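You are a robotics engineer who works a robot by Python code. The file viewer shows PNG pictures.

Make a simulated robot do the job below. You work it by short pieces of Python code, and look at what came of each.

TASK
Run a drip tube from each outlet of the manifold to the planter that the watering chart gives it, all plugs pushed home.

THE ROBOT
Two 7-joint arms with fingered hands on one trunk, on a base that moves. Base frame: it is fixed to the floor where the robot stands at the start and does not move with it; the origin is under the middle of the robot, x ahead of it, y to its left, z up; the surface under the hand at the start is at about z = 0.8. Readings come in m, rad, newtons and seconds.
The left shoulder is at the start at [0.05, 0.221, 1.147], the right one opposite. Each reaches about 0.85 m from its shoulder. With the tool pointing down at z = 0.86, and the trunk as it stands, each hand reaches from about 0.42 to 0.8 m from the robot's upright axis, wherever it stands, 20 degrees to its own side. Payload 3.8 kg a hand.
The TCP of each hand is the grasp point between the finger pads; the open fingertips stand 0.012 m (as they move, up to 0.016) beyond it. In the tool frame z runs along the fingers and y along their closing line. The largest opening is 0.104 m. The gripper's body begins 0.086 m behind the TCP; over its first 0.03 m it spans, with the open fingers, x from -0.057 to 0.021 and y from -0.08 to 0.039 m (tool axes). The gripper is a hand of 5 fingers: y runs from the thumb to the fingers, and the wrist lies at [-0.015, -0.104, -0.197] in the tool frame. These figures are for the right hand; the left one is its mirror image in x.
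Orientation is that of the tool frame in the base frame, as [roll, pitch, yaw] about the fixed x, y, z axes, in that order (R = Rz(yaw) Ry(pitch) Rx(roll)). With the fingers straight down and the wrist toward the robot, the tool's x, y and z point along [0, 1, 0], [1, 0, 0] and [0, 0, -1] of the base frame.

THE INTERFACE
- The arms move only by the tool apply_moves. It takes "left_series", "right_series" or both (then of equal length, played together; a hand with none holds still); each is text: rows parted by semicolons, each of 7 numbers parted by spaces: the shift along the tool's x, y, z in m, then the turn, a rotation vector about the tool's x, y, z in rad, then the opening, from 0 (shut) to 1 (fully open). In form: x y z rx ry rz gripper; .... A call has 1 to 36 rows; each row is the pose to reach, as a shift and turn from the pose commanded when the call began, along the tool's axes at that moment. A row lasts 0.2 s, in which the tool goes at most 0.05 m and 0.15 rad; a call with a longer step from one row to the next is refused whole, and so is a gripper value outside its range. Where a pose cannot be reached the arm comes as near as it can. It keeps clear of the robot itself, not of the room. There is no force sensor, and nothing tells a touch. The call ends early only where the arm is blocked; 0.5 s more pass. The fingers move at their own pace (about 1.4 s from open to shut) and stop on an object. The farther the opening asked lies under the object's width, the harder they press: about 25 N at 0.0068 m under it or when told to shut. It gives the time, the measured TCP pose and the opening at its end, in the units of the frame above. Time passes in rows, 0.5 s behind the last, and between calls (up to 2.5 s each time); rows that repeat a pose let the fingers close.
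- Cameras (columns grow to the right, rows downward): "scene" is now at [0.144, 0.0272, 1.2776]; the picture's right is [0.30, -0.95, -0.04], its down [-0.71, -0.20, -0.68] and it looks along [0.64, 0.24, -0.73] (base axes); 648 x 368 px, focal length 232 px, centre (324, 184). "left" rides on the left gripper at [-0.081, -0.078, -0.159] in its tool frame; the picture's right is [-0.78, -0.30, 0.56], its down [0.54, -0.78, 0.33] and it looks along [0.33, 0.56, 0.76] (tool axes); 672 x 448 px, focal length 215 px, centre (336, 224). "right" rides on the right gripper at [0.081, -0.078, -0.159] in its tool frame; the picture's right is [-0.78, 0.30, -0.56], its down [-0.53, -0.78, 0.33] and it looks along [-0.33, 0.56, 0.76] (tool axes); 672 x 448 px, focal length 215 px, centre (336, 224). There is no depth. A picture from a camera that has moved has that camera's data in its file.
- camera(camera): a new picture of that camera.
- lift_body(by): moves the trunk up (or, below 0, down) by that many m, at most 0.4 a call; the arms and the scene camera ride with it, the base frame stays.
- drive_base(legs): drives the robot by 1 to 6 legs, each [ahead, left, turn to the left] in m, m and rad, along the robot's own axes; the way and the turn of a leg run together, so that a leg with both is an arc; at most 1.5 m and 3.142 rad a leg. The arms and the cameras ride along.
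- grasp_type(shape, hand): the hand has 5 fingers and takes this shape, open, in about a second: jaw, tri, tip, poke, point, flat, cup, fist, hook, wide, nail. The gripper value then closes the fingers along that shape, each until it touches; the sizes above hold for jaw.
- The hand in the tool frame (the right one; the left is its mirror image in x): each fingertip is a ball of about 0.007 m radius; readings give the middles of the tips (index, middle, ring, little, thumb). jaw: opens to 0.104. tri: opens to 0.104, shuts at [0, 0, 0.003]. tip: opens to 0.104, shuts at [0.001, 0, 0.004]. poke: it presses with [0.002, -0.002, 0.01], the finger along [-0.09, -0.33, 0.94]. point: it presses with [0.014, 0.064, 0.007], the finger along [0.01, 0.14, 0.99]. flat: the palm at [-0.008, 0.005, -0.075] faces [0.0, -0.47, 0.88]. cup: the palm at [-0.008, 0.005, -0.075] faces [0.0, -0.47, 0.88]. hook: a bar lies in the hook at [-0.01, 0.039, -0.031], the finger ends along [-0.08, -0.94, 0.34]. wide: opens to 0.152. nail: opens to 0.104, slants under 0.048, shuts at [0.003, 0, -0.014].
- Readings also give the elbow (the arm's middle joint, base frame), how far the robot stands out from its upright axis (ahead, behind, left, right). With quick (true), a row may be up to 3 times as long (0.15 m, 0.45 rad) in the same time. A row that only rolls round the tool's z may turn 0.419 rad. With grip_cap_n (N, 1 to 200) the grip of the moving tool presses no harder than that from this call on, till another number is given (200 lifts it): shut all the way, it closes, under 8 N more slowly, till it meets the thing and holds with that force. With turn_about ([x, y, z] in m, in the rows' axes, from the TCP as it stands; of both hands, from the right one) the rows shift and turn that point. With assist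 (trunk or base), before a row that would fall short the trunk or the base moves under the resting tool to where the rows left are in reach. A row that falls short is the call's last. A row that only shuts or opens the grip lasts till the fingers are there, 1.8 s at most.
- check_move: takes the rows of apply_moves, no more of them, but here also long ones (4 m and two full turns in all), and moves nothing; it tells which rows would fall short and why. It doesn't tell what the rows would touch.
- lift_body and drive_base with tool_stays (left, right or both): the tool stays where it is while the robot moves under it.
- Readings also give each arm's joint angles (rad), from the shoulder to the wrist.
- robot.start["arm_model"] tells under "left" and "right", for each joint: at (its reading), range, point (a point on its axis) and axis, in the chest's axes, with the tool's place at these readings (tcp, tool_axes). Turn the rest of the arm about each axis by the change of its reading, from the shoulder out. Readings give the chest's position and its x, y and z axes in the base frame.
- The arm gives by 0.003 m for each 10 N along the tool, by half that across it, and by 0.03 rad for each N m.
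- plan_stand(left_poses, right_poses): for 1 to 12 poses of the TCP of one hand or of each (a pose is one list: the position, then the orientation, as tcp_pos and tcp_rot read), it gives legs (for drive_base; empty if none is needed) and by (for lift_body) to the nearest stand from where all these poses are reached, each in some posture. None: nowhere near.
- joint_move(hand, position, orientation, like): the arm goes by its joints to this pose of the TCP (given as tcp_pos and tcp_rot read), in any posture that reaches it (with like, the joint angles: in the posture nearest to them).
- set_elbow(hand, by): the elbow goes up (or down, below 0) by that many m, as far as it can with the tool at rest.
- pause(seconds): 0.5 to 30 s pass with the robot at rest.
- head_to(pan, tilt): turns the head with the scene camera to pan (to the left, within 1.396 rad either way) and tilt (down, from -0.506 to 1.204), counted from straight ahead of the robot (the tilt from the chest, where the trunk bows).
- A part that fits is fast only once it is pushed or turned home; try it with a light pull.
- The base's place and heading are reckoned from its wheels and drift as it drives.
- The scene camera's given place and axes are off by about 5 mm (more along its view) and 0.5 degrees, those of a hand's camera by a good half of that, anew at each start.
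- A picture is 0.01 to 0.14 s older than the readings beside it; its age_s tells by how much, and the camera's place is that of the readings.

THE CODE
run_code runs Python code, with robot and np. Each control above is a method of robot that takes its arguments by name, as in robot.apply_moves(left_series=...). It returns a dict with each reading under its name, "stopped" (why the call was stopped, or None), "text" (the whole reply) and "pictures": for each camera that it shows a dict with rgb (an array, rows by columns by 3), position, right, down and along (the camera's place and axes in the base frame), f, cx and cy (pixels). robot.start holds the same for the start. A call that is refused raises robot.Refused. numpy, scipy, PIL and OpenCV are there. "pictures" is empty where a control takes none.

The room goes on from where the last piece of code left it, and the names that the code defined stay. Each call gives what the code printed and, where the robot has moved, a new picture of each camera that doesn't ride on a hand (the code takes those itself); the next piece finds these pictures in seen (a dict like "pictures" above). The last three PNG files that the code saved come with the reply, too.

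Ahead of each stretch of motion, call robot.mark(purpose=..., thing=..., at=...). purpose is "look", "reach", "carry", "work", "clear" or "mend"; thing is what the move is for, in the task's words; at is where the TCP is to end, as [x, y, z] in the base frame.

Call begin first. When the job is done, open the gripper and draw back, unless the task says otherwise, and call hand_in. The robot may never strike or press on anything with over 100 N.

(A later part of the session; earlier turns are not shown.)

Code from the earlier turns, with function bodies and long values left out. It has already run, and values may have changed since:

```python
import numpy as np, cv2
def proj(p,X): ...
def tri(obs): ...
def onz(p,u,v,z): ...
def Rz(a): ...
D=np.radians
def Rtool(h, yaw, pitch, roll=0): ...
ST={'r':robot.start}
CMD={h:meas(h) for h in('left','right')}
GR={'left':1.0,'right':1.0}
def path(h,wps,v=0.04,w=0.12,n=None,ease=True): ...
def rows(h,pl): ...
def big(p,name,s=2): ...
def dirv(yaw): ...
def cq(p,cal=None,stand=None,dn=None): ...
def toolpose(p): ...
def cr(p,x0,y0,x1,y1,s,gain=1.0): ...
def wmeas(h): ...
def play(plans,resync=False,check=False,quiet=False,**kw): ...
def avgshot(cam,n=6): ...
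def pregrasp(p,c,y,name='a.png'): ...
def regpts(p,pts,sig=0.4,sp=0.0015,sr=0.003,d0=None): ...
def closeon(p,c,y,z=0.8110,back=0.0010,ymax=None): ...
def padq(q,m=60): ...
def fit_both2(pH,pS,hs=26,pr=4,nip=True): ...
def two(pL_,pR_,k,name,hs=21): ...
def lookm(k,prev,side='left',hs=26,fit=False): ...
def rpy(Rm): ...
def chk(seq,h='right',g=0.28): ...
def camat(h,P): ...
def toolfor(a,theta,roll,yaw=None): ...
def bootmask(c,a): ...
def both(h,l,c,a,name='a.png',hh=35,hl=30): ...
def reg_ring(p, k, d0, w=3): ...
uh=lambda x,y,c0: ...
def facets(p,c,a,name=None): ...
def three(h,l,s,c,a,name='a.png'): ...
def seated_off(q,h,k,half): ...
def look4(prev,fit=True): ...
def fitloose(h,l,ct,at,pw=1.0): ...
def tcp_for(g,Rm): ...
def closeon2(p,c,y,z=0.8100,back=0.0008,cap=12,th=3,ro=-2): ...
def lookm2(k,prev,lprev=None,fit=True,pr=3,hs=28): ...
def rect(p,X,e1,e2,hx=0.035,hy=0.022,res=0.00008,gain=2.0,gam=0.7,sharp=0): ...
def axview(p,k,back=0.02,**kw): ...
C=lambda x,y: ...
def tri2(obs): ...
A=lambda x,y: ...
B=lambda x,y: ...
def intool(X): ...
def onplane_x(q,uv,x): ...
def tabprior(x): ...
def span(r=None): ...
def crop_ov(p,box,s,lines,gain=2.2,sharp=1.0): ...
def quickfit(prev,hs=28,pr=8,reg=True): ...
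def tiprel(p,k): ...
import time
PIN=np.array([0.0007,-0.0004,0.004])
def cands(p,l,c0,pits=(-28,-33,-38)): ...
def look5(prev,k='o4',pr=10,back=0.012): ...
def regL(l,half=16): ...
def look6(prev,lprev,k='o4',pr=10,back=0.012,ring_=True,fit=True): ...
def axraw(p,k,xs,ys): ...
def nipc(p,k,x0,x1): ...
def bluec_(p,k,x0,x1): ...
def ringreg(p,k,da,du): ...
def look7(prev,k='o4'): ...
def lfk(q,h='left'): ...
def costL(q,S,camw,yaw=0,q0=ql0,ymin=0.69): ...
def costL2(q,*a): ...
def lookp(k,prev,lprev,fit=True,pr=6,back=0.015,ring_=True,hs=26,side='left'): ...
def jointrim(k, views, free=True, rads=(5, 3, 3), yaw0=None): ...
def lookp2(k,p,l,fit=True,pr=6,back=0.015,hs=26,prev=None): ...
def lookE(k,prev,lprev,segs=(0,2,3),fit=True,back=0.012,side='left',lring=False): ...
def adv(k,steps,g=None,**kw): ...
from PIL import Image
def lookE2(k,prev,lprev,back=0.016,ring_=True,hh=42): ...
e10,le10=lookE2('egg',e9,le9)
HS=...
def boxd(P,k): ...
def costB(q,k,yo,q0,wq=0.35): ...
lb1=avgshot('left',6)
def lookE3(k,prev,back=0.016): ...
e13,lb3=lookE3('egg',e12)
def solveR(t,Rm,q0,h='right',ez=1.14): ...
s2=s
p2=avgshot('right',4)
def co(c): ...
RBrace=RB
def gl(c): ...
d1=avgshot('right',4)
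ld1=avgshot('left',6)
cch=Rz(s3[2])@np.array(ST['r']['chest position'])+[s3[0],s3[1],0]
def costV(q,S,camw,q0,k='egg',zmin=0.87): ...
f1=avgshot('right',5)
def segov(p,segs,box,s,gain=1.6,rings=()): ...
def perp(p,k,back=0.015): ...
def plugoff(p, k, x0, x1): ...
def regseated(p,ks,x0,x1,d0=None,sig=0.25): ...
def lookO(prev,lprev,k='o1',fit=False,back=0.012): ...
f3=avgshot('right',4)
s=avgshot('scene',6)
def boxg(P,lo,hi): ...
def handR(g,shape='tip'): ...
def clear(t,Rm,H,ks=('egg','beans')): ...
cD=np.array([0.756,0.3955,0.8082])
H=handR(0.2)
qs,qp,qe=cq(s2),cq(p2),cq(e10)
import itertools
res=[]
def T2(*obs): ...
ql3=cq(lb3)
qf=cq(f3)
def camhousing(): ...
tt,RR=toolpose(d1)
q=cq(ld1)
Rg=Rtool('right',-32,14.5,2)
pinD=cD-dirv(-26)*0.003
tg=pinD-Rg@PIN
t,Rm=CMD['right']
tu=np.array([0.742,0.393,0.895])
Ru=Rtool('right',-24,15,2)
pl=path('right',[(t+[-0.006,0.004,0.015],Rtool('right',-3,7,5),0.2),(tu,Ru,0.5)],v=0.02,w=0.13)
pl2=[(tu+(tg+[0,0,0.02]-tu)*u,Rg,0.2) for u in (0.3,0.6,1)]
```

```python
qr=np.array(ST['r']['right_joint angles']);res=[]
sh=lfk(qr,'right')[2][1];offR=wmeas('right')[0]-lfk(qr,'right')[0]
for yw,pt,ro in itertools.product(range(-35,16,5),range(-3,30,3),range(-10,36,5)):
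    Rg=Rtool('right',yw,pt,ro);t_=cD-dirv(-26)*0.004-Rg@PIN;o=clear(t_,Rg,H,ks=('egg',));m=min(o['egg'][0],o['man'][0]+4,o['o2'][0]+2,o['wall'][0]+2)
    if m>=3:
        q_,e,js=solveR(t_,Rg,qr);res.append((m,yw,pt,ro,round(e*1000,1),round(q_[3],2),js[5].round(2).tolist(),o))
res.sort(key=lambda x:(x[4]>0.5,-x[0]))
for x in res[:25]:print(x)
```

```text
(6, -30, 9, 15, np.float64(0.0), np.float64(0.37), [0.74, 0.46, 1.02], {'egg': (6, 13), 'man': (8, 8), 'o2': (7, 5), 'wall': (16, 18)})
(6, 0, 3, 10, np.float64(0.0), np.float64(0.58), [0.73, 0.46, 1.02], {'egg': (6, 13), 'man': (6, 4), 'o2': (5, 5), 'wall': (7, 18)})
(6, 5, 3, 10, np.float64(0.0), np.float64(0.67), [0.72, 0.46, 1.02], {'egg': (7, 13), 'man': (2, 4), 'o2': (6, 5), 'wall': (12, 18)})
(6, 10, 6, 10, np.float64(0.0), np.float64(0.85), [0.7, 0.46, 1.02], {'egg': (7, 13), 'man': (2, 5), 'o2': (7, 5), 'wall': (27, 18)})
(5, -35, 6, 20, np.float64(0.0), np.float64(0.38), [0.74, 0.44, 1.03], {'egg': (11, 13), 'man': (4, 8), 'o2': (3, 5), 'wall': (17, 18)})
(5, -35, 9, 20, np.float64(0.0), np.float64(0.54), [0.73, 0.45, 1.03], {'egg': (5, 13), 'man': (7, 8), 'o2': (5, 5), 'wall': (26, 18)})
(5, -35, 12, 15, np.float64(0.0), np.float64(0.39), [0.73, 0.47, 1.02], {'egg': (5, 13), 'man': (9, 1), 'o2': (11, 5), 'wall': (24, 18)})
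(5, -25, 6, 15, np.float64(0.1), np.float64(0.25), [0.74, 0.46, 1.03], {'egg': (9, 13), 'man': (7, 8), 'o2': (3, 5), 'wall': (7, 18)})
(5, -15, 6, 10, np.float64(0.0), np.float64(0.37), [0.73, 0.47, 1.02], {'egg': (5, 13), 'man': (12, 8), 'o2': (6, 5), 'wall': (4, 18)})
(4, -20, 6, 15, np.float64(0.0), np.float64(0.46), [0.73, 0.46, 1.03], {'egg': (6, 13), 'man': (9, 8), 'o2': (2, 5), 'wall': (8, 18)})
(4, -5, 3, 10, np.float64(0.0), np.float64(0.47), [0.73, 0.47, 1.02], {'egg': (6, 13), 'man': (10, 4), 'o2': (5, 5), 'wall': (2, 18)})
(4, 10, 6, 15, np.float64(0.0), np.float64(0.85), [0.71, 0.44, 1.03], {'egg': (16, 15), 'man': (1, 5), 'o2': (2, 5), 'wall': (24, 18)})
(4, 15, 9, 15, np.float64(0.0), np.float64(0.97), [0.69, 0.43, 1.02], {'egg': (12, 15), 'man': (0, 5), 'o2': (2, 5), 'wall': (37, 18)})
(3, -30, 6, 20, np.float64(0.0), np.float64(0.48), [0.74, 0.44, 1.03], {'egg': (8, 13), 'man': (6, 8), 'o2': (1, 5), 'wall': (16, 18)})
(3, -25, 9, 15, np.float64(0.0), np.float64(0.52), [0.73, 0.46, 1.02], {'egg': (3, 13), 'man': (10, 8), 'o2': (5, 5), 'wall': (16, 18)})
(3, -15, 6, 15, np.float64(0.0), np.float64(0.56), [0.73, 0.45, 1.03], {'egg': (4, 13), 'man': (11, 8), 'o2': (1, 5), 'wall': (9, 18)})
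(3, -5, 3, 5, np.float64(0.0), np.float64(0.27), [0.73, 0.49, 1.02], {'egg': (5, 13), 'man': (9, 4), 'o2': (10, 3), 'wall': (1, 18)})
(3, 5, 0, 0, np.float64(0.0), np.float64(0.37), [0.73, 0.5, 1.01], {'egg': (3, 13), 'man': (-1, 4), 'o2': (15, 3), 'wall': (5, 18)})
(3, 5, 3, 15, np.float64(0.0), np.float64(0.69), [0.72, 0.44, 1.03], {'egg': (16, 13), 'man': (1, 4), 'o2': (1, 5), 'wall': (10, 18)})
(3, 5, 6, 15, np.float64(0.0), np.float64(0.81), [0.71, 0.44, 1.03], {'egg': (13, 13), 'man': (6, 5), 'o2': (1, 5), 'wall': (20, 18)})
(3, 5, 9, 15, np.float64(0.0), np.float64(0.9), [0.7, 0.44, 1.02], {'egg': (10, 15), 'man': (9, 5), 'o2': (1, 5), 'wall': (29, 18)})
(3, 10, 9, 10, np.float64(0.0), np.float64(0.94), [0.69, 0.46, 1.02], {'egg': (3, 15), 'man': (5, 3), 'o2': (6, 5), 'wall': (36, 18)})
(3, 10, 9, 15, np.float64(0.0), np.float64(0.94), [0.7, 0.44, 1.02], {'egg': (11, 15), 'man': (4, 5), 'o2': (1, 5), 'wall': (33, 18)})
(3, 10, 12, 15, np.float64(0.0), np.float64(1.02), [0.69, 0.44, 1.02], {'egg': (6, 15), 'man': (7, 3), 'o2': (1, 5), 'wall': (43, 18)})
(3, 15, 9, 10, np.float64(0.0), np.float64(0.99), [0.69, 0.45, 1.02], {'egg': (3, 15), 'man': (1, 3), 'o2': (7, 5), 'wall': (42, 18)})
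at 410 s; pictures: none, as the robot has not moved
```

```python
cD1,yD1=np.array([0.7088,0.5868,0.8082]),85.1
for yw,pt,ro in ((85,-25,0),(85,-32,0),(85,-40,0),(75,-32,0),(75,-25,0),(70,-25,0)):
    Rg=Rtool('right',yw,pt,ro);t_=cD1+dirv(yD1)*0.002-Rg@PIN;q_,e,js=solveR(t_,Rg,np.array(d1['st']['right_joint angles']));print(yw,pt,ro,clear(t_,Rg,H,ks=('egg',))['egg'],q_.round(2),round(e*1000,1),js[3].round(2),js[5].round(2))
cch3=cch.copy()
RBr=RBrace
for sx,sy in ((0.0,0.30),(0.04,0.30),(0.0,0.22),(0.04,0.22),(0.02,0.14)):
    cch=cch3+[sx-0.085,sy-0.617,0];print('stand',sx,sy);q_=qr
    for nm,t_,R_ in (('ins',[0.444,0.217,0.867],Rtool('right',0,5,14)),('push',[0.43,0.217,0.867],Rtool('right',0,25,10)),('g-45',[0.41,0.04,0.81],Rtool('right',-45,3,-2)),('g-80',[0.41,0.04,0.81],Rtool('right',-80,3,-2))):
        q_,e,js=solveR(np.array(t_),R_,q_,ez=1.16);print('  ',nm,q_.round(2),round(e*1000,1),'elbow',js[3].round(2))
    q_,e,js=solveR(np.array([0.617,0.25,0.906]),Rz(D(6))@RBr,np.array(lb1['st']['left_joint angles']),h='left');print('   brace',q_.round(2),round(e*1000,1),js[3].round(2))
cch=cch3.copy()
```

```text
85 -25 0 (2, 11) [ 1.75 -0.09 -2.19  0.99 -1.99  1.22 -1.88] 0.0 [0.42 0.44 1.14] [0.61 0.67 1.  ]
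85 -32 0 (5, 11) [ 1.76 -0.24 -2.36  0.85 -1.83  1.23 -1.95] 0.0 [0.41 0.48 1.14] [0.61 0.69 0.99]
85 -40 0 (5, 1) [ 1.7  -0.4  -2.57  0.63 -1.67  1.27 -2.08] 0.0 [0.39 0.52 1.12] [0.62 0.71 0.97]
75 -32 0 (3, 11) [ 1.69 -0.39 -2.57  0.55 -1.54  1.28 -2.  ] 0.0 [0.39 0.52 1.11] [0.63 0.71 0.99]
75 -25 0 (0, 11) [ 1.76 -0.23 -2.36  0.8  -1.74  1.25 -1.84] 0.0 [0.41 0.48 1.14] [0.63 0.68 1.  ]
70 -25 0 (-2, 11) [ 1.76 -0.34 -2.54  0.67 -1.5   1.24 -1.85] 0.0 [0.4  0.5  1.13] [0.64 0.69 1.  ]
stand 0.0 0.3
   ins [ 1.79  0.48 -1.84  1.86 -1.71  1.71 -0.15] 0.0 elbow [ 0.32 -0.04  1.16]
   push [ 1.8   0.43 -1.93  2.06 -1.97  1.78  0.27] 0.0 elbow [ 0.33 -0.02  1.16]
   g-45 [ 1.83  0.68 -2.14  1.71 -1.44  1.75  0.22] 0.0 elbow [ 0.29 -0.09  1.16]
   g-80 [ 1.84  0.7  -2.17  1.53 -1.11  1.66  0.54] 0.0 elbow [ 0.29 -0.1   1.16]
   brace [ 1.71  0.09 -1.8   0.67 -1.08  1.2  -2.06] 0.0 [0.34 0.51 1.14]
stand 0.04 0.3
   ins [ 1.79  0.51 -1.84  2.   -1.7   1.73 -0.04] 0.0 elbow [ 0.36 -0.04  1.16]
   push [ 1.8   0.42 -1.94  2.18 -1.94  1.82  0.39] 0.0 elbow [ 0.37 -0.02  1.16]
   g-45 [ 1.84  0.76 -2.15  1.88 -1.46  1.74  0.32] 0.0 elbow [ 0.32 -0.11  1.16]
   g-80 [ 1.85  0.8  -2.16  1.72 -1.15  1.64  0.64] 0.0 elbow [ 0.31 -0.12  1.16]
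   brace [ 1.71  0.27 -1.72  1.05 -1.24  1.15 -1.85] 0.0 [0.37 0.57 1.14]
stand 0.0 0.22
   ins [ 1.78  0.21 -1.83  1.66 -1.64  1.71 -0.09] 0.0 elbow [ 0.34 -0.04  1.16]
   push [ 1.79  0.15 -1.9   1.84 -1.87  1.79  0.32] 0.0 elbow [ 0.34 -0.02  1.16]
   g-45 [ 1.82  0.45 -2.12  1.63 -1.32  1.73  0.33] 0.0 elbow [ 0.32 -0.11  1.16]
   g-80 [ 1.82  0.5  -2.15  1.48 -1.    1.62  0.66] 0.0 elbow [ 0.32 -0.13  1.16]
   brace [ 1.71  0.31 -1.75  0.85 -1.13  1.22 -2.11] 0.0 [0.33 0.5  1.14]
stand 0.04 0.22
   ins [ 1.78  0.24 -1.82  1.8  -1.63  1.73  0.03] 0.0 elbow [ 0.38 -0.05  1.16]
   push [ 1.79  0.14 -1.9   1.96 -1.84  1.82  0.44] 0.0 elbow [ 0.38 -0.02  1.16]
   g-45 [ 1.82  0.52 -2.11  1.79 -1.33  1.71  0.44] 0.0 elbow [ 0.36 -0.13  1.16]
   g-80 [ 1.83  0.6  -2.13  1.67 -1.05  1.58  0.76] 0.0 elbow [ 0.34 -0.15  1.16]
   brace [ 1.7   0.48 -1.71  1.17 -1.24  1.17 -1.94] 0.0 [0.36 0.54 1.14]
stand 0.02 0.14
   ins [ 1.78 -0.05 -1.83  1.46 -1.57  1.72 -0.03] 0.0 elbow [ 0.36 -0.04  1.16]
   push [ 1.79 -0.13 -1.89  1.62 -1.77  1.79  0.36] 0.0 elbow [ 0.35 -0.02  1.16]
   g-45 [ 1.81  0.24 -2.11  1.56 -1.19  1.7   0.45] 0.0 elbow [ 0.36 -0.13  1.16]
   g-80 [ 1.81  0.32 -2.14  1.47 -0.91  1.56  0.79] 0.0 elbow [ 0.35 -0.16  1.16]
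   brace [ 1.71  0.56 -1.71  1.06 -1.17  1.23 -2.14] 0.0 [0.33 0.49 1.14]
at 410 s; pictures: none, as the robot has not moved
```

```python
res=[]
for yw,pt,ro in itertools.product((85,90,95,100),(-24,-28,-32,-36),(0,3)):
    Rg=Rtool('right',yw,pt,ro);t_=cD1+dirv(yD1)*0.003-Rg@PIN;q_,e,js=solveR(t_,Rg,np.array(d1['st']['right_joint angles']));res.append((clear(t_,Rg,H,ks=('egg',))['egg'],yw,pt,ro,q_.round(2).tolist()))
res.sort(key=lambda x:-x[0][0])
for x in res[:10]:print(x)
Rg=Rtool('right',95,-30,2);tg=cD1+dirv(yD1)*0.003-Rg@PIN
t,Rm=CMD['right']
tu=np.array([0.742,0.47,0.985]);Ru=Rtool('right',45,0,0)
pR=path('right',[(t+[-0.005,0.002,0.03],Rtool('right',5,5,7),0.2),(np.array([0.742,0.405,0.94]),Rtool('right',18,4,4),0.4),(np.array([0.755,0.52,0.97]),Rtool('right',58,-4,0),0.6),(np.array([0.735,0.645,0.915]),Rtool('right',90,-22,2),0.8)],v=0.035,w=0.135)
tl,Rl=CMD['left'];PLp3=(np.array([0.55,0.93,1.0]),Rz(D(20))@RBrace)
pL=path('left',[(tl+[-0.02,0.06,0.025],Rl),(PLp3[0],PLp3[1],0.15)],v=0.044)
print(len(pR),len(pL));pL=pL+[pL[-1]]*(len(pR)-len(pL))
print([min(v[0] for v in clear(p_,R_,handR(g_,'tri')).values()) for p_,R_,g_ in pR],clear(pR[-1][0],pR[-1][1],handR(1.0)))
print('L-R',[round(float((np.linalg.norm((p+H[:,:3]@R.T)[:,None]-(p2_+HS[:,:3]@R2.T)[None],axis=2)-H[:,3][:,None]-HS[:,3][None]).min()*1000)) for (p,R,g),(p2_,R2,_) in zip(pR,pL)])
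print(robot.check_move(left_series=rows('left',pL),right_series=rows('right',pR+path('right',[(tg,Rg)],n=1)[-1:]) if False else rows('right',pR))['text'][:200])
print(robot.check_move(right_series=rows('right',pR+[(tg+[0.005,0.02,0.03],Rg,0.2),(tg,Rg,0.2)]))['text'][:300])
```

```text
((6, 1), 85, -28, 3, [1.75, -0.17, -2.27, 0.87, -1.84, 1.22, -1.99])
((6, 1), 85, -32, 3, [1.76, -0.27, -2.41, 0.78, -1.71, 1.21, -2.04])
((6, 1), 85, -36, 0, [1.77, -0.36, -2.56, 0.74, -1.64, 1.21, -2.01])
((6, 1), 85, -36, 3, [1.74, -0.37, -2.57, 0.67, -1.57, 1.21, -2.1])
((5, 11), 85, -24, 3, [1.75, -0.09, -2.19, 0.94, -1.91, 1.2, -1.95])
((5, 11), 85, -32, 0, [1.76, -0.24, -2.37, 0.84, -1.82, 1.23, -1.96])
((4, 1), 90, -24, 3, [1.74, -0.04, -2.14, 1.02, -1.99, 1.18, -1.99])
((4, 11), 90, -28, 0, [1.75, -0.08, -2.19, 1.02, -2.03, 1.21, -1.94])
((4, 1), 90, -28, 3, [1.75, -0.1, -2.2, 0.96, -1.95, 1.2, -2.02])
((4, 1), 90, -32, 0, [1.75, -0.16, -2.27, 0.95, -1.97, 1.23, -1.97])
15 10
[11, 18, 23, 36, 41, 42, 44, 44, 42, 37, 27, 23, 36, 50, 58] {'egg': (56, 1), 'beans': (355, 1), 'man': (224, 11), 'o2': (305, 11), 'wall': (52, 2)}
L-R [143, 171, 194, 213, 232, 250, 261, 274, 278, 263, 234, 208, 187, 159, 145]
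every row is in reach
left fingertips at the last pose, as now bent (base frame): [[0.562, 0.935, 0.989], [0.56, 0.971, 1.03], [0.549, 0.986, 1.033], [0.542, 0.997, 1.034], [0.545, 0.927, 1.008]]
righ
right hand would fall short: row 14, 15, 16, 17 (row 14: the arm would meet the other arm; short by 0.008 m and 0.035 rad; another posture of the arm reaches the last pose; with assist the robot looks for a place from which the rows are in reach)
right fingertips at the last pose, as now bent (base
at 410 s; pictures: scene
```

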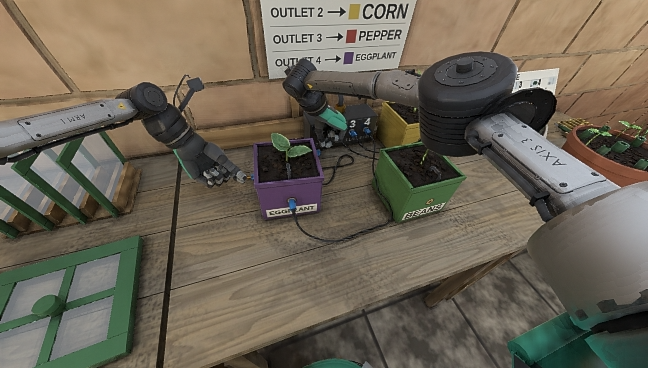

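```python
Rg=Rtool('right',86,-30,2);tg=cD1+dirv(yD1)*0.003-Rg@PIN
robot.mark(purpose='mend',thing='other plug of the last tube, to draw the coiled tube straight through the lane',at=tg.tolist())
play({'right':pR,'left':pL})
r=robot.grasp_type(shape='tip',hand='right');ST['r']=r;GR['right']=1.0
th=tg+np.array([0.0,0.008,0.018])
pl=path('right',[(tg+[0.008,0.026,0.05],Rg,0.45),(th,Rg,0.22)],v=0.025)
print([clear(p_,R_,handR(g_),ks=('egg',))['egg'] for p_,R_,g_ in pl])
play({'right':pl},check=True)
time.sleep(2.5)
h1=avgshot('right',2);h1=avgshot('right',4);h1['dn']=np.zeros(6);big(h1,'a.png');c,y=pregrasp(h1,cD1,yD1,name='b.png')
lh1=avgshot('left',6);lh1['dn']=np.zeros(6);big(lh1,'c.png')
```

```text
right 15 rows; err mm [ 0.6  0.9 -0.1] deg [-0.42  0.1   0.06]
right t 413.6 stopped None pos [0.7391 0.6511 0.9149] gap 0.0842 elbow [0.4193, 0.4764, 1.1533] q [1.749, -0.173, -1.836, 0.75, -2.061, 1.337, -2.229]
   tips [[0.0092, 0.0476, 0.0038], [-0.0076, 0.048, 0.0045], [-0.0248, -0.0063, -0.0544], [-0.0356, -0.0095, -0.0622], [-0.0004, -0.0492, 0.0025]] chest [0.0958, 0.6166, 1.1531] base [0.0855, 0.6169, 0.006]
left 15 rows; err mm [-1.  -1.3  0.6] deg [ 0.3   0.2  -0.11]
left t 413.6 stopped None pos [0.5533 0.9344 1.0006] gap 0.0153 elbow [0.2184, 1.1152, 1.1667] q [1.97, 1.367, -1.731, 1.688, -1.215, 1.421, -2.0]
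   tips [[-0.0006, 0.0138, 0.0042], [0.0096, -0.0023, -0.0467], [0.0252, -0.0074, -0.0563], [0.0362, -0.0079, -0.0625], [0.0003, -0.015, 0.0029]] chest [0.0958, 0.6166, 1.1531] base [0.0855, 0.6169, 0.006]
[(53, 1), (47, 1), (36, 11), (23, 11), (14, 11), (10, 11)]
right 6 rows; err mm [ 2.  -1.  -1.8] deg [-0.16 -0.08  0.02]
right t 416.2 stopped None pos [0.7151 0.6034 0.8282] gap 0.0324 elbow [0.4189, 0.4497, 1.09] q [1.531, -0.089, -1.749, 0.857, -2.389, 1.456, -2.14]
   tips [[0.0022, 0.0209, 0.0046], [-0.0088, -0.0035, -0.0483], [-0.0253, -0.0065, -0.0567], [-0.0365, -0.0084, -0.0625], [0.0004, -0.022, 0.0033]] chest [0.0958, 0.6153, 1.152] base [0.0854, 0.6169, 0.006]
tcp [0.7105 0.5989 0.8288] read [0.7151, 0.6034, 0.8282] plug [0.7081 0.584  0.8082] 81.1 26.2 rel (fwd,left) -15.1 0.1 tool yaw 87.1 tips z [np.float64(0.823), np.float64(0.8751), np.float64(0.8265)]
crop origin [272 217]
at 416 s; pictures: scene, a.png, b.png, c.png
```

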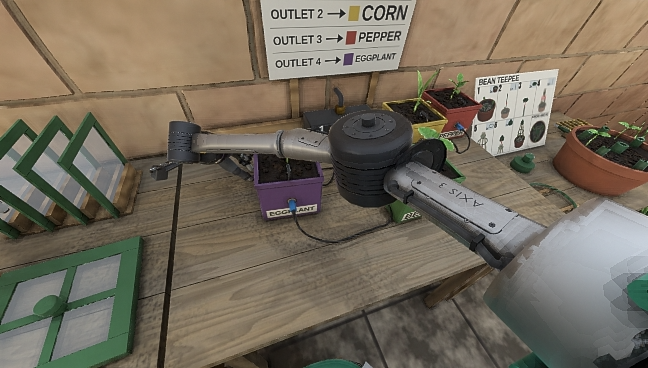

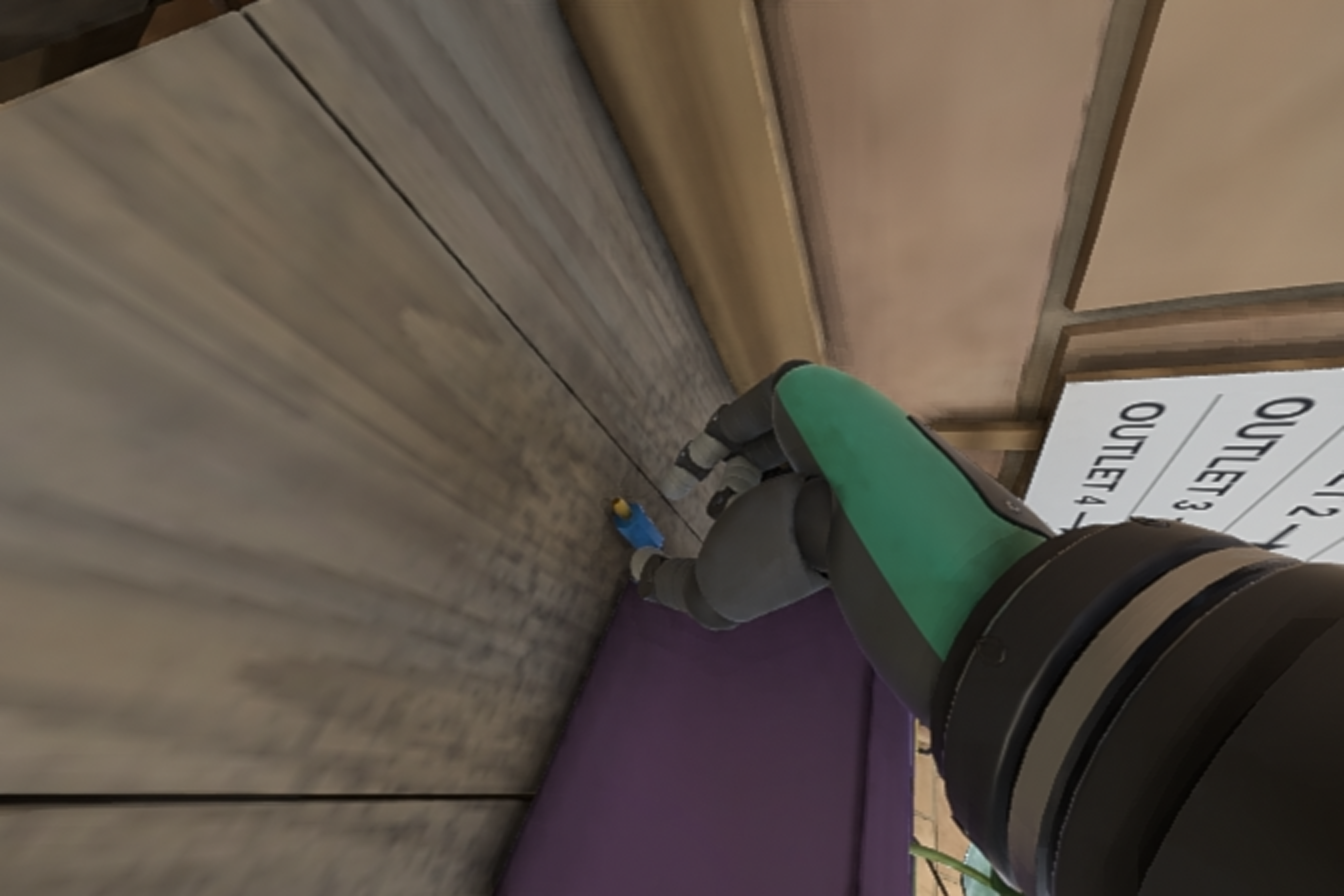

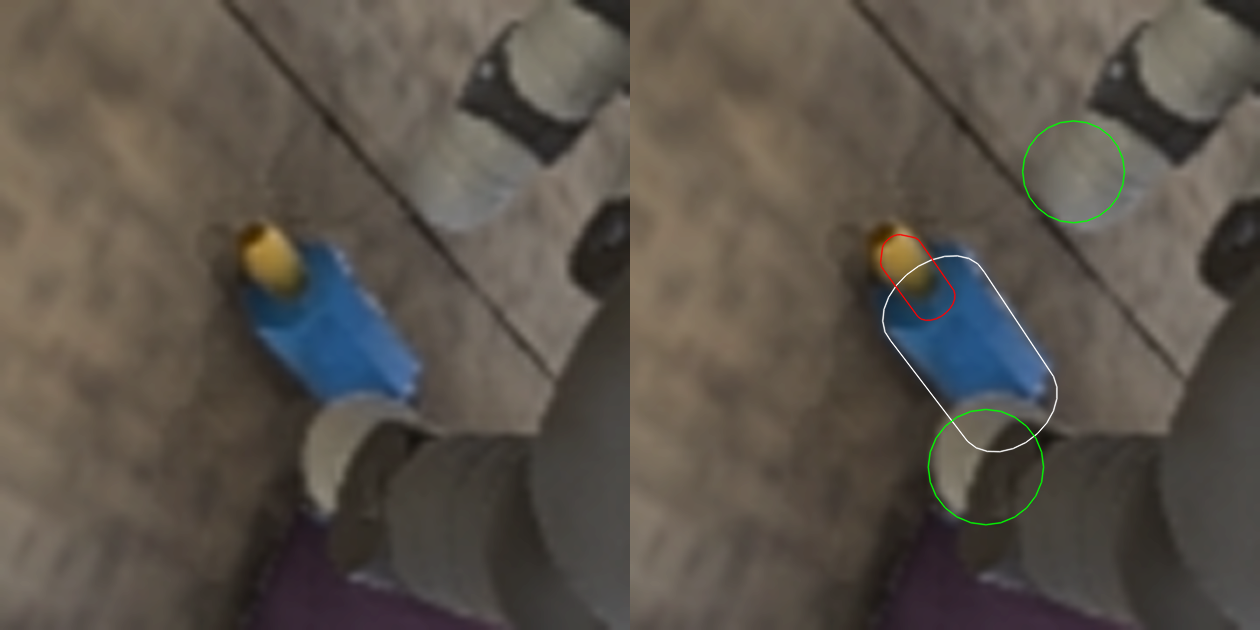

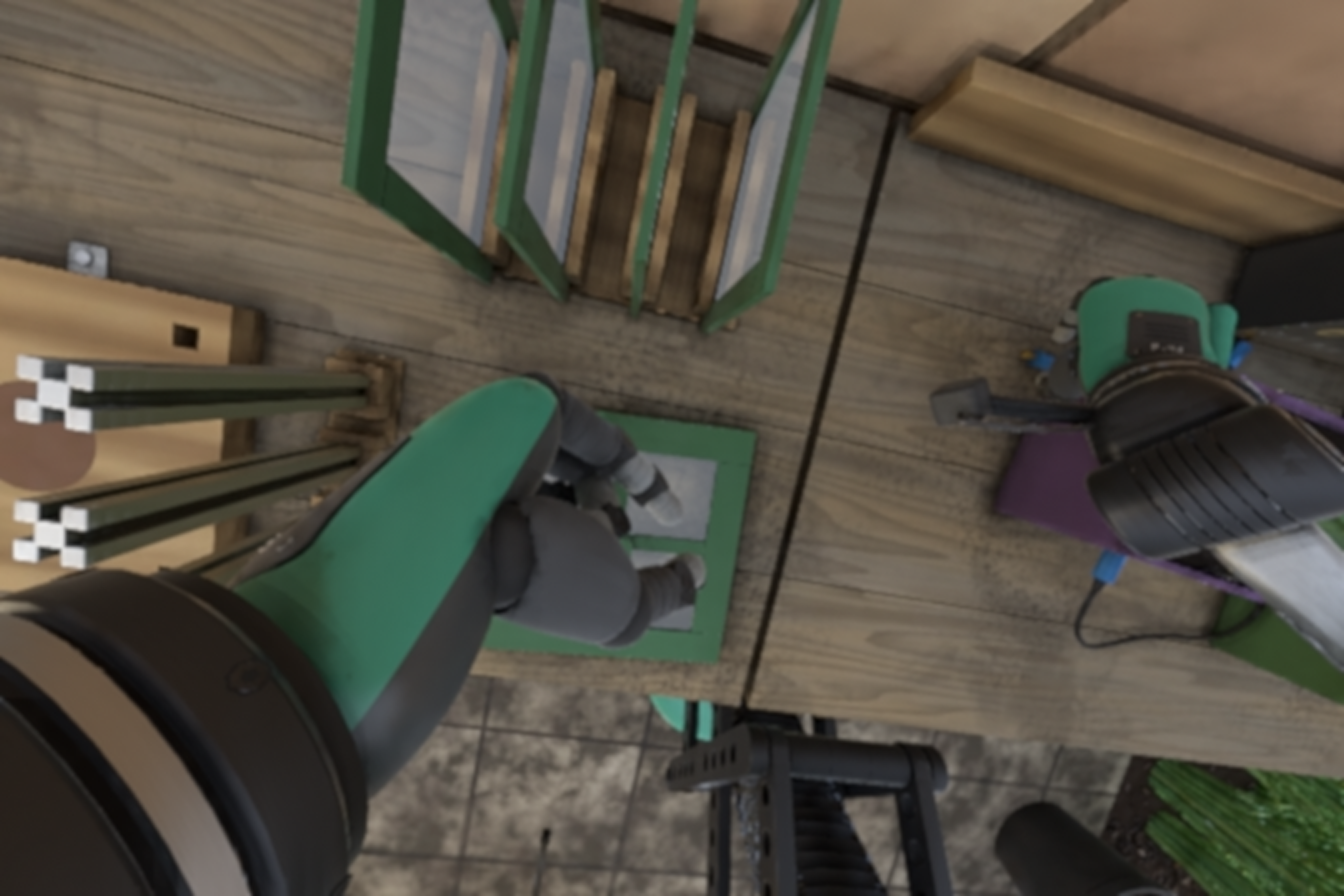

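```python
CMD['right']=toolpose(h1);cD1=np.array([0.7085,0.5865,0.8082])
Rg=Rtool('right',85,-30,-1.5);tg=cD1+dirv(85)*0.0015+[0,0,0.0003]-Rg@PIN
play({'right':path('right',[(tg,Rg,0.18)],v=0.008)+[(tg,Rg,0.18),(tg,Rg,0.0)]},check=True,grip_cap_n=3)
time.sleep(3)
h2=avgshot('right',2);h2=avgshot('right',4);h2['dn']=np.zeros(6);c,y=pregrasp(h2,cD1,85,name='b.png');print(span())
```

```text
right 7 rows; err mm [ 1.  -0.4  1.5] deg [-0.05  0.39 -0.09]
right t 418.5 stopped None pos [0.7134 0.5943 0.8138] gap 0.0065 elbow [0.4164, 0.4398, 1.0718] q [1.468, -0.047, -1.709, 0.918, -2.519, 1.475, -2.075]
   tips [[0.0007, 0.0121, 0.0047], [-0.01, -0.0029, -0.0488], [-0.0253, -0.0065, -0.0563], [-0.0365, -0.0084, -0.0625], [-0.0001, -0.0135, 0.0036]] chest [0.0958, 0.6153, 1.1522] base [0.0854, 0.6169, 0.006]
tcp [0.7078 0.5913 0.8125] read [0.7134, 0.5943, 0.8138] plug [0.706  0.587  0.8082] 81.5 35.1 rel (fwd,left) -4.5 1.2 tool yaw 84.3 tips z [np.float64(0.8083), np.float64(0.8597), np.float64(0.8091)]
crop origin [282 214]
0.025599999999999998
at 419 s; pictures: scene, b.png
```

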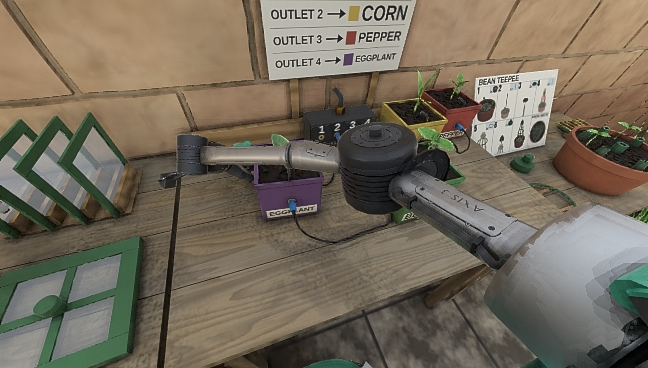

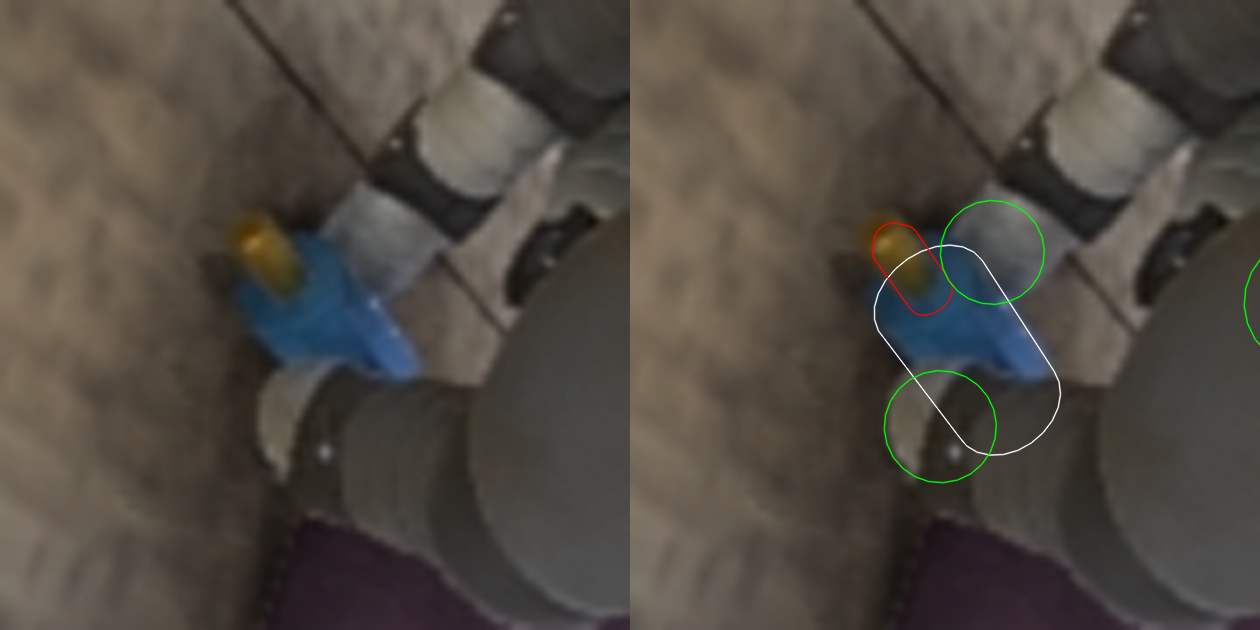

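```python
W=[([0.720,0.607,0.85],(85,-25,-1)),([0.748,0.575,0.945],(80,-5,0)),([0.75,0.46,0.985],(62,0,3)),([0.70,0.37,0.99],(40,0,5)),([0.58,0.35,0.975],(22,-4,10)),([0.46,0.325,0.95],(8,-8,12)),([0.40,0.24,0.92],(-10,-8,12)),([0.385,0.10,0.90],(-40,-4,8)),([0.385,-0.05,0.88],(-65,0,4)),([0.42,-0.02,0.83],(-55,0,0))]
q_=np.array(ST['r']['right_joint angles']);H0=handR(0.1)
for p_,o_ in W:
    R_=Rtool('right',*o_);q_,e,js=solveR(np.array(p_),R_,q_,ez=1.18);print(p_,o_,q_.round(2),round(e*1000,1),js[3].round(2),js[5].round(2),{k:v[0] for k,v in clear(np.array(p_),R_,H0).items()})
pl=path('right',[(np.array(p_),Rtool('right',*o_)) for p_,o_ in W],n=35,v=0.04)
print(len(pl),robot.check_move(right_series=rows('right',pl[:36]))['text'][:600])
```

```text
[0.72, 0.607, 0.85] (85, -25, -1) [ 1.89 -0.21 -2.37  0.93 -1.72  1.15 -1.91] 0.0 [0.41 0.47 1.18] [0.62 0.69 1.03] {'egg': 17, 'beans': 317, 'man': 181, 'o2': 254, 'wall': 91}
[0.748, 0.575, 0.945] (80, -5, 0) [ 1.86  0.22 -1.82  1.15 -1.99  1.24 -1.93] 0.0 [0.42 0.36 1.18] [0.65 0.6  1.14] {'egg': 31, 'beans': 289, 'man': 158, 'o2': 237, 'wall': 63}
[0.75, 0.46, 0.985] (62, 0, 3) [ 1.85  0.48 -1.66  1.24 -2.02  1.41 -1.84] 0.0 [0.4  0.28 1.18] [0.66 0.49 1.19] {'egg': 68, 'beans': 211, 'man': 87, 'o2': 161, 'wall': 59}
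[0.7, 0.37, 0.99] (40, 0, 5) [ 1.86  0.7  -1.64  1.45 -2.02  1.63 -1.54] 0.0 [0.37 0.22 1.18] [0.63 0.43 1.2 ] {'egg': 76, 'beans': 136, 'man': 103, 'o2': 118, 'wall': 113}
[0.58, 0.35, 0.975] (22, -4, 10) [ 1.9   0.94 -1.68  1.84 -1.84  1.86 -1.14] 0.0 [0.33 0.17 1.18] [0.55 0.41 1.19] {'egg': 89, 'beans': 59, 'man': 191, 'o2': 164, 'wall': 186}
[0.46, 0.325, 0.95] (8, -8, 12) [ 2.03  1.2  -1.85  2.21 -1.68  1.92 -0.8 ] 0.0 [0.26 0.13 1.18] [0.46 0.39 1.16] {'egg': 134, 'beans': 23, 'man': 287, 'o2': 258, 'wall': 274}
[0.4, 0.24, 0.92] (-10, -8, 12) [ 1.84  1.58 -1.74  2.32 -1.78  1.96 -0.74] 0.0 [0.16 0.1  1.14] [0.42 0.3  1.13] {'egg': 217, 'beans': 48, 'man': 301, 'o2': 286, 'wall': 318}
[0.385, 0.1, 0.9] (-40, -4, 8) [ 1.1   1.77 -1.13  2.03 -1.77  1.82 -0.62] 0.0 [0.12 0.1  1.18] [0.43 0.16 1.11] {'egg': 313, 'beans': 50, 'man': 321, 'o2': 360, 'wall': 334}
[0.385, -0.05, 0.88] (-65, 0, 4) [ 0.22  1.71 -0.42  1.41 -1.72  1.73 -0.63] 0.0 [0.16 0.1  1.18] [0.46 0.   1.08] {'egg': 432, 'beans': 151, 'man': 364, 'o2': 416, 'wall': 346}
[0.42, -0.02, 0.83] (-55, 0, 0) [ 2.27  1.42 -2.57  1.42 -1.8   1.67 -0.62] 0.0 [0.2  0.1  1.16] [0.5  0.05 1.03] {'egg': 363, 'beans': 83, 'man': 289, 'o2': 335, 'wall': 294}
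35 every row is in reach
right fingertips at the last pose, as now bent (base frame): [[0.41, -0.02, 0.826], [0.417, -0.004, 0.88], [0.411, 0.012, 0.888], [0.406, 0.021, 0.894], [0.43, -0.005, 0.827]]
at 419 s; pictures: scene
```

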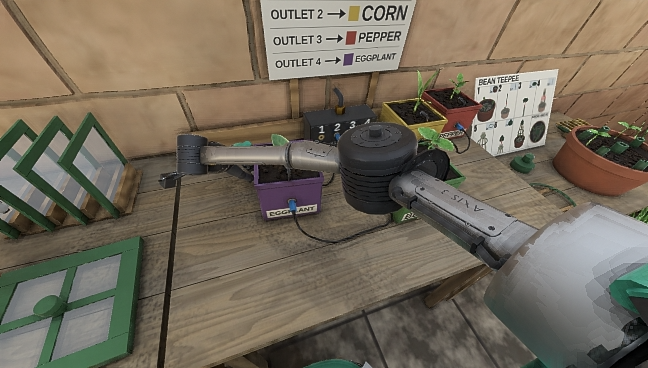

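```python
sA=cq(s2);s3p=dict(s);s3p['rgb']=s['rgb'];s3p['dn']=s2['dn'].copy()
qf=cq(f1)
print('bean top',T2((sA,(735,325)),(qf,(1268,392))),'leaf',T2((sA,(715,297)),(qf,(1240,340))),T2((sA,(770,355)),(qf,(1328,447))),'stem foot',T2((sA,(720,378)),(qf,(1082,441))))
BL=np.array([0.53,0.215,1.02])
W=[([0.720,0.607,0.85],(85,-25,-1)),([0.748,0.575,0.945],(80,-5,0)),([0.75,0.46,0.985],(62,0,3)),([0.70,0.37,0.99],(40,0,5)),([0.58,0.352,0.975],(22,-2,10)),([0.46,0.33,0.955],(10,-2,14)),([0.385,0.24,0.93],(-5,0,14)),([0.375,0.10,0.905],(-35,3,10)),([0.385,-0.05,0.88],(-65,0,4)),([0.42,-0.02,0.83],(-55,0,0))]
pl=path('right',[(np.array(p_),Rtool('right',*o_)) for p_,o_ in W],n=35,v=0.04)
print([round(float((np.linalg.norm(p_+H0[:,:3]@R_.T-BL,axis=1)-H0[:,3]).min()),3) for p_,R_,g_ in pl])
print(len(pl),robot.check_move(right_series=rows('right',pl[:36]))['text'][:300])
```

```text
bean top (array([0.533, 0.213, 0.994]), [[0.3, -0.6], [-1.2, 1.2]]) leaf (array([0.574, 0.215, 0.996]), [[0.5, -1.1], [-2.2, 2.3]]) (array([0.48, 0.21, 1.  ]), [[-0.8, 1.2], [2.1, -2.0]]) stem foot (array([0.531, 0.216, 0.921]), [[0.3, -0.3], [-0.4, 0.6]])
[0.416, 0.418, 0.405, 0.388, 0.369, 0.351, 0.324, 0.294, 0.271, 0.248, 0.216, 0.185, 0.158, 0.126, 0.096, 0.079, 0.077, 0.071, 0.071, 0.08, 0.099, 0.112, 0.092, 0.081, 0.082, 0.094, 0.115, 0.122, 0.131, 0.15, 0.171, 0.183, 0.163, 0.132, 0.117]
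35 every row is in reach
right fingertips at the last pose, as now bent (base frame): [[0.41, -0.02, 0.826], [0.417, -0.004, 0.88], [0.411, 0.012, 0.888], [0.406, 0.021, 0.894], [0.43, -0.005, 0.827]]
at 419 s; pictures: scene
```

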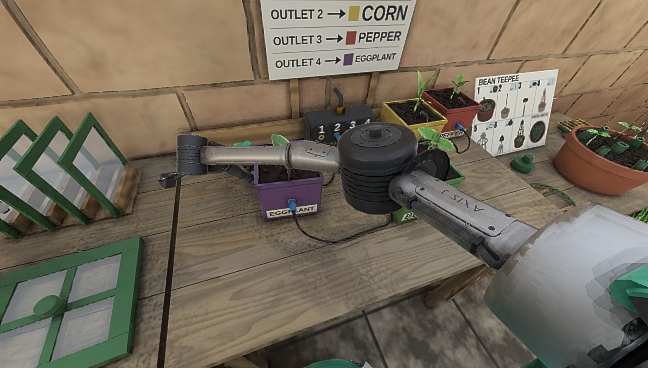

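```python
robot.mark(purpose='carry',thing='last tube, drawn through the lane toward the bean planter',at=[0.385,0.0,0.83])
pl=path('right',[(np.array(p_),Rtool('right',*o_)) for p_,o_ in W[:7]],v=0.034,w=0.13)
play({'right':pl},check=True)
h3=avgshot('right',2);h3['dn']=np.zeros(6);big(h3,'a.png');s=avgshot('scene',3);Image.fromarray(cr(s,220,80,480,280,5,1.3)).save('c.png');lh3=avgshot('left',4);Image.fromarray(cr(lh3,440,100,672,400,4,1.5)).save('b.png');print(span())
```

```text
right 24 rows; err mm [-1.1  0.4  2.4] deg [0.33 0.32 0.11]
right t 423.8 stopped None pos [0.3863 0.2466 0.9324] gap 0.0001 elbow [0.1139, 0.1032, 1.1483] q [1.681, 1.752, -1.531, 2.484, -1.834, 1.862, -0.789]
   tips [[0.002, 0.0041, 0.0033], [-0.0086, -0.0039, -0.052], [-0.0244, -0.0058, -0.0598], [-0.0363, -0.008, -0.0655], [0.0, -0.0066, 0.0031]] chest [0.0961, 0.6152, 1.1516] base [0.0855, 0.6169, 0.006]
0.010700000000000001
at 424 s; pictures: scene, a.png, c.png, b.png
```

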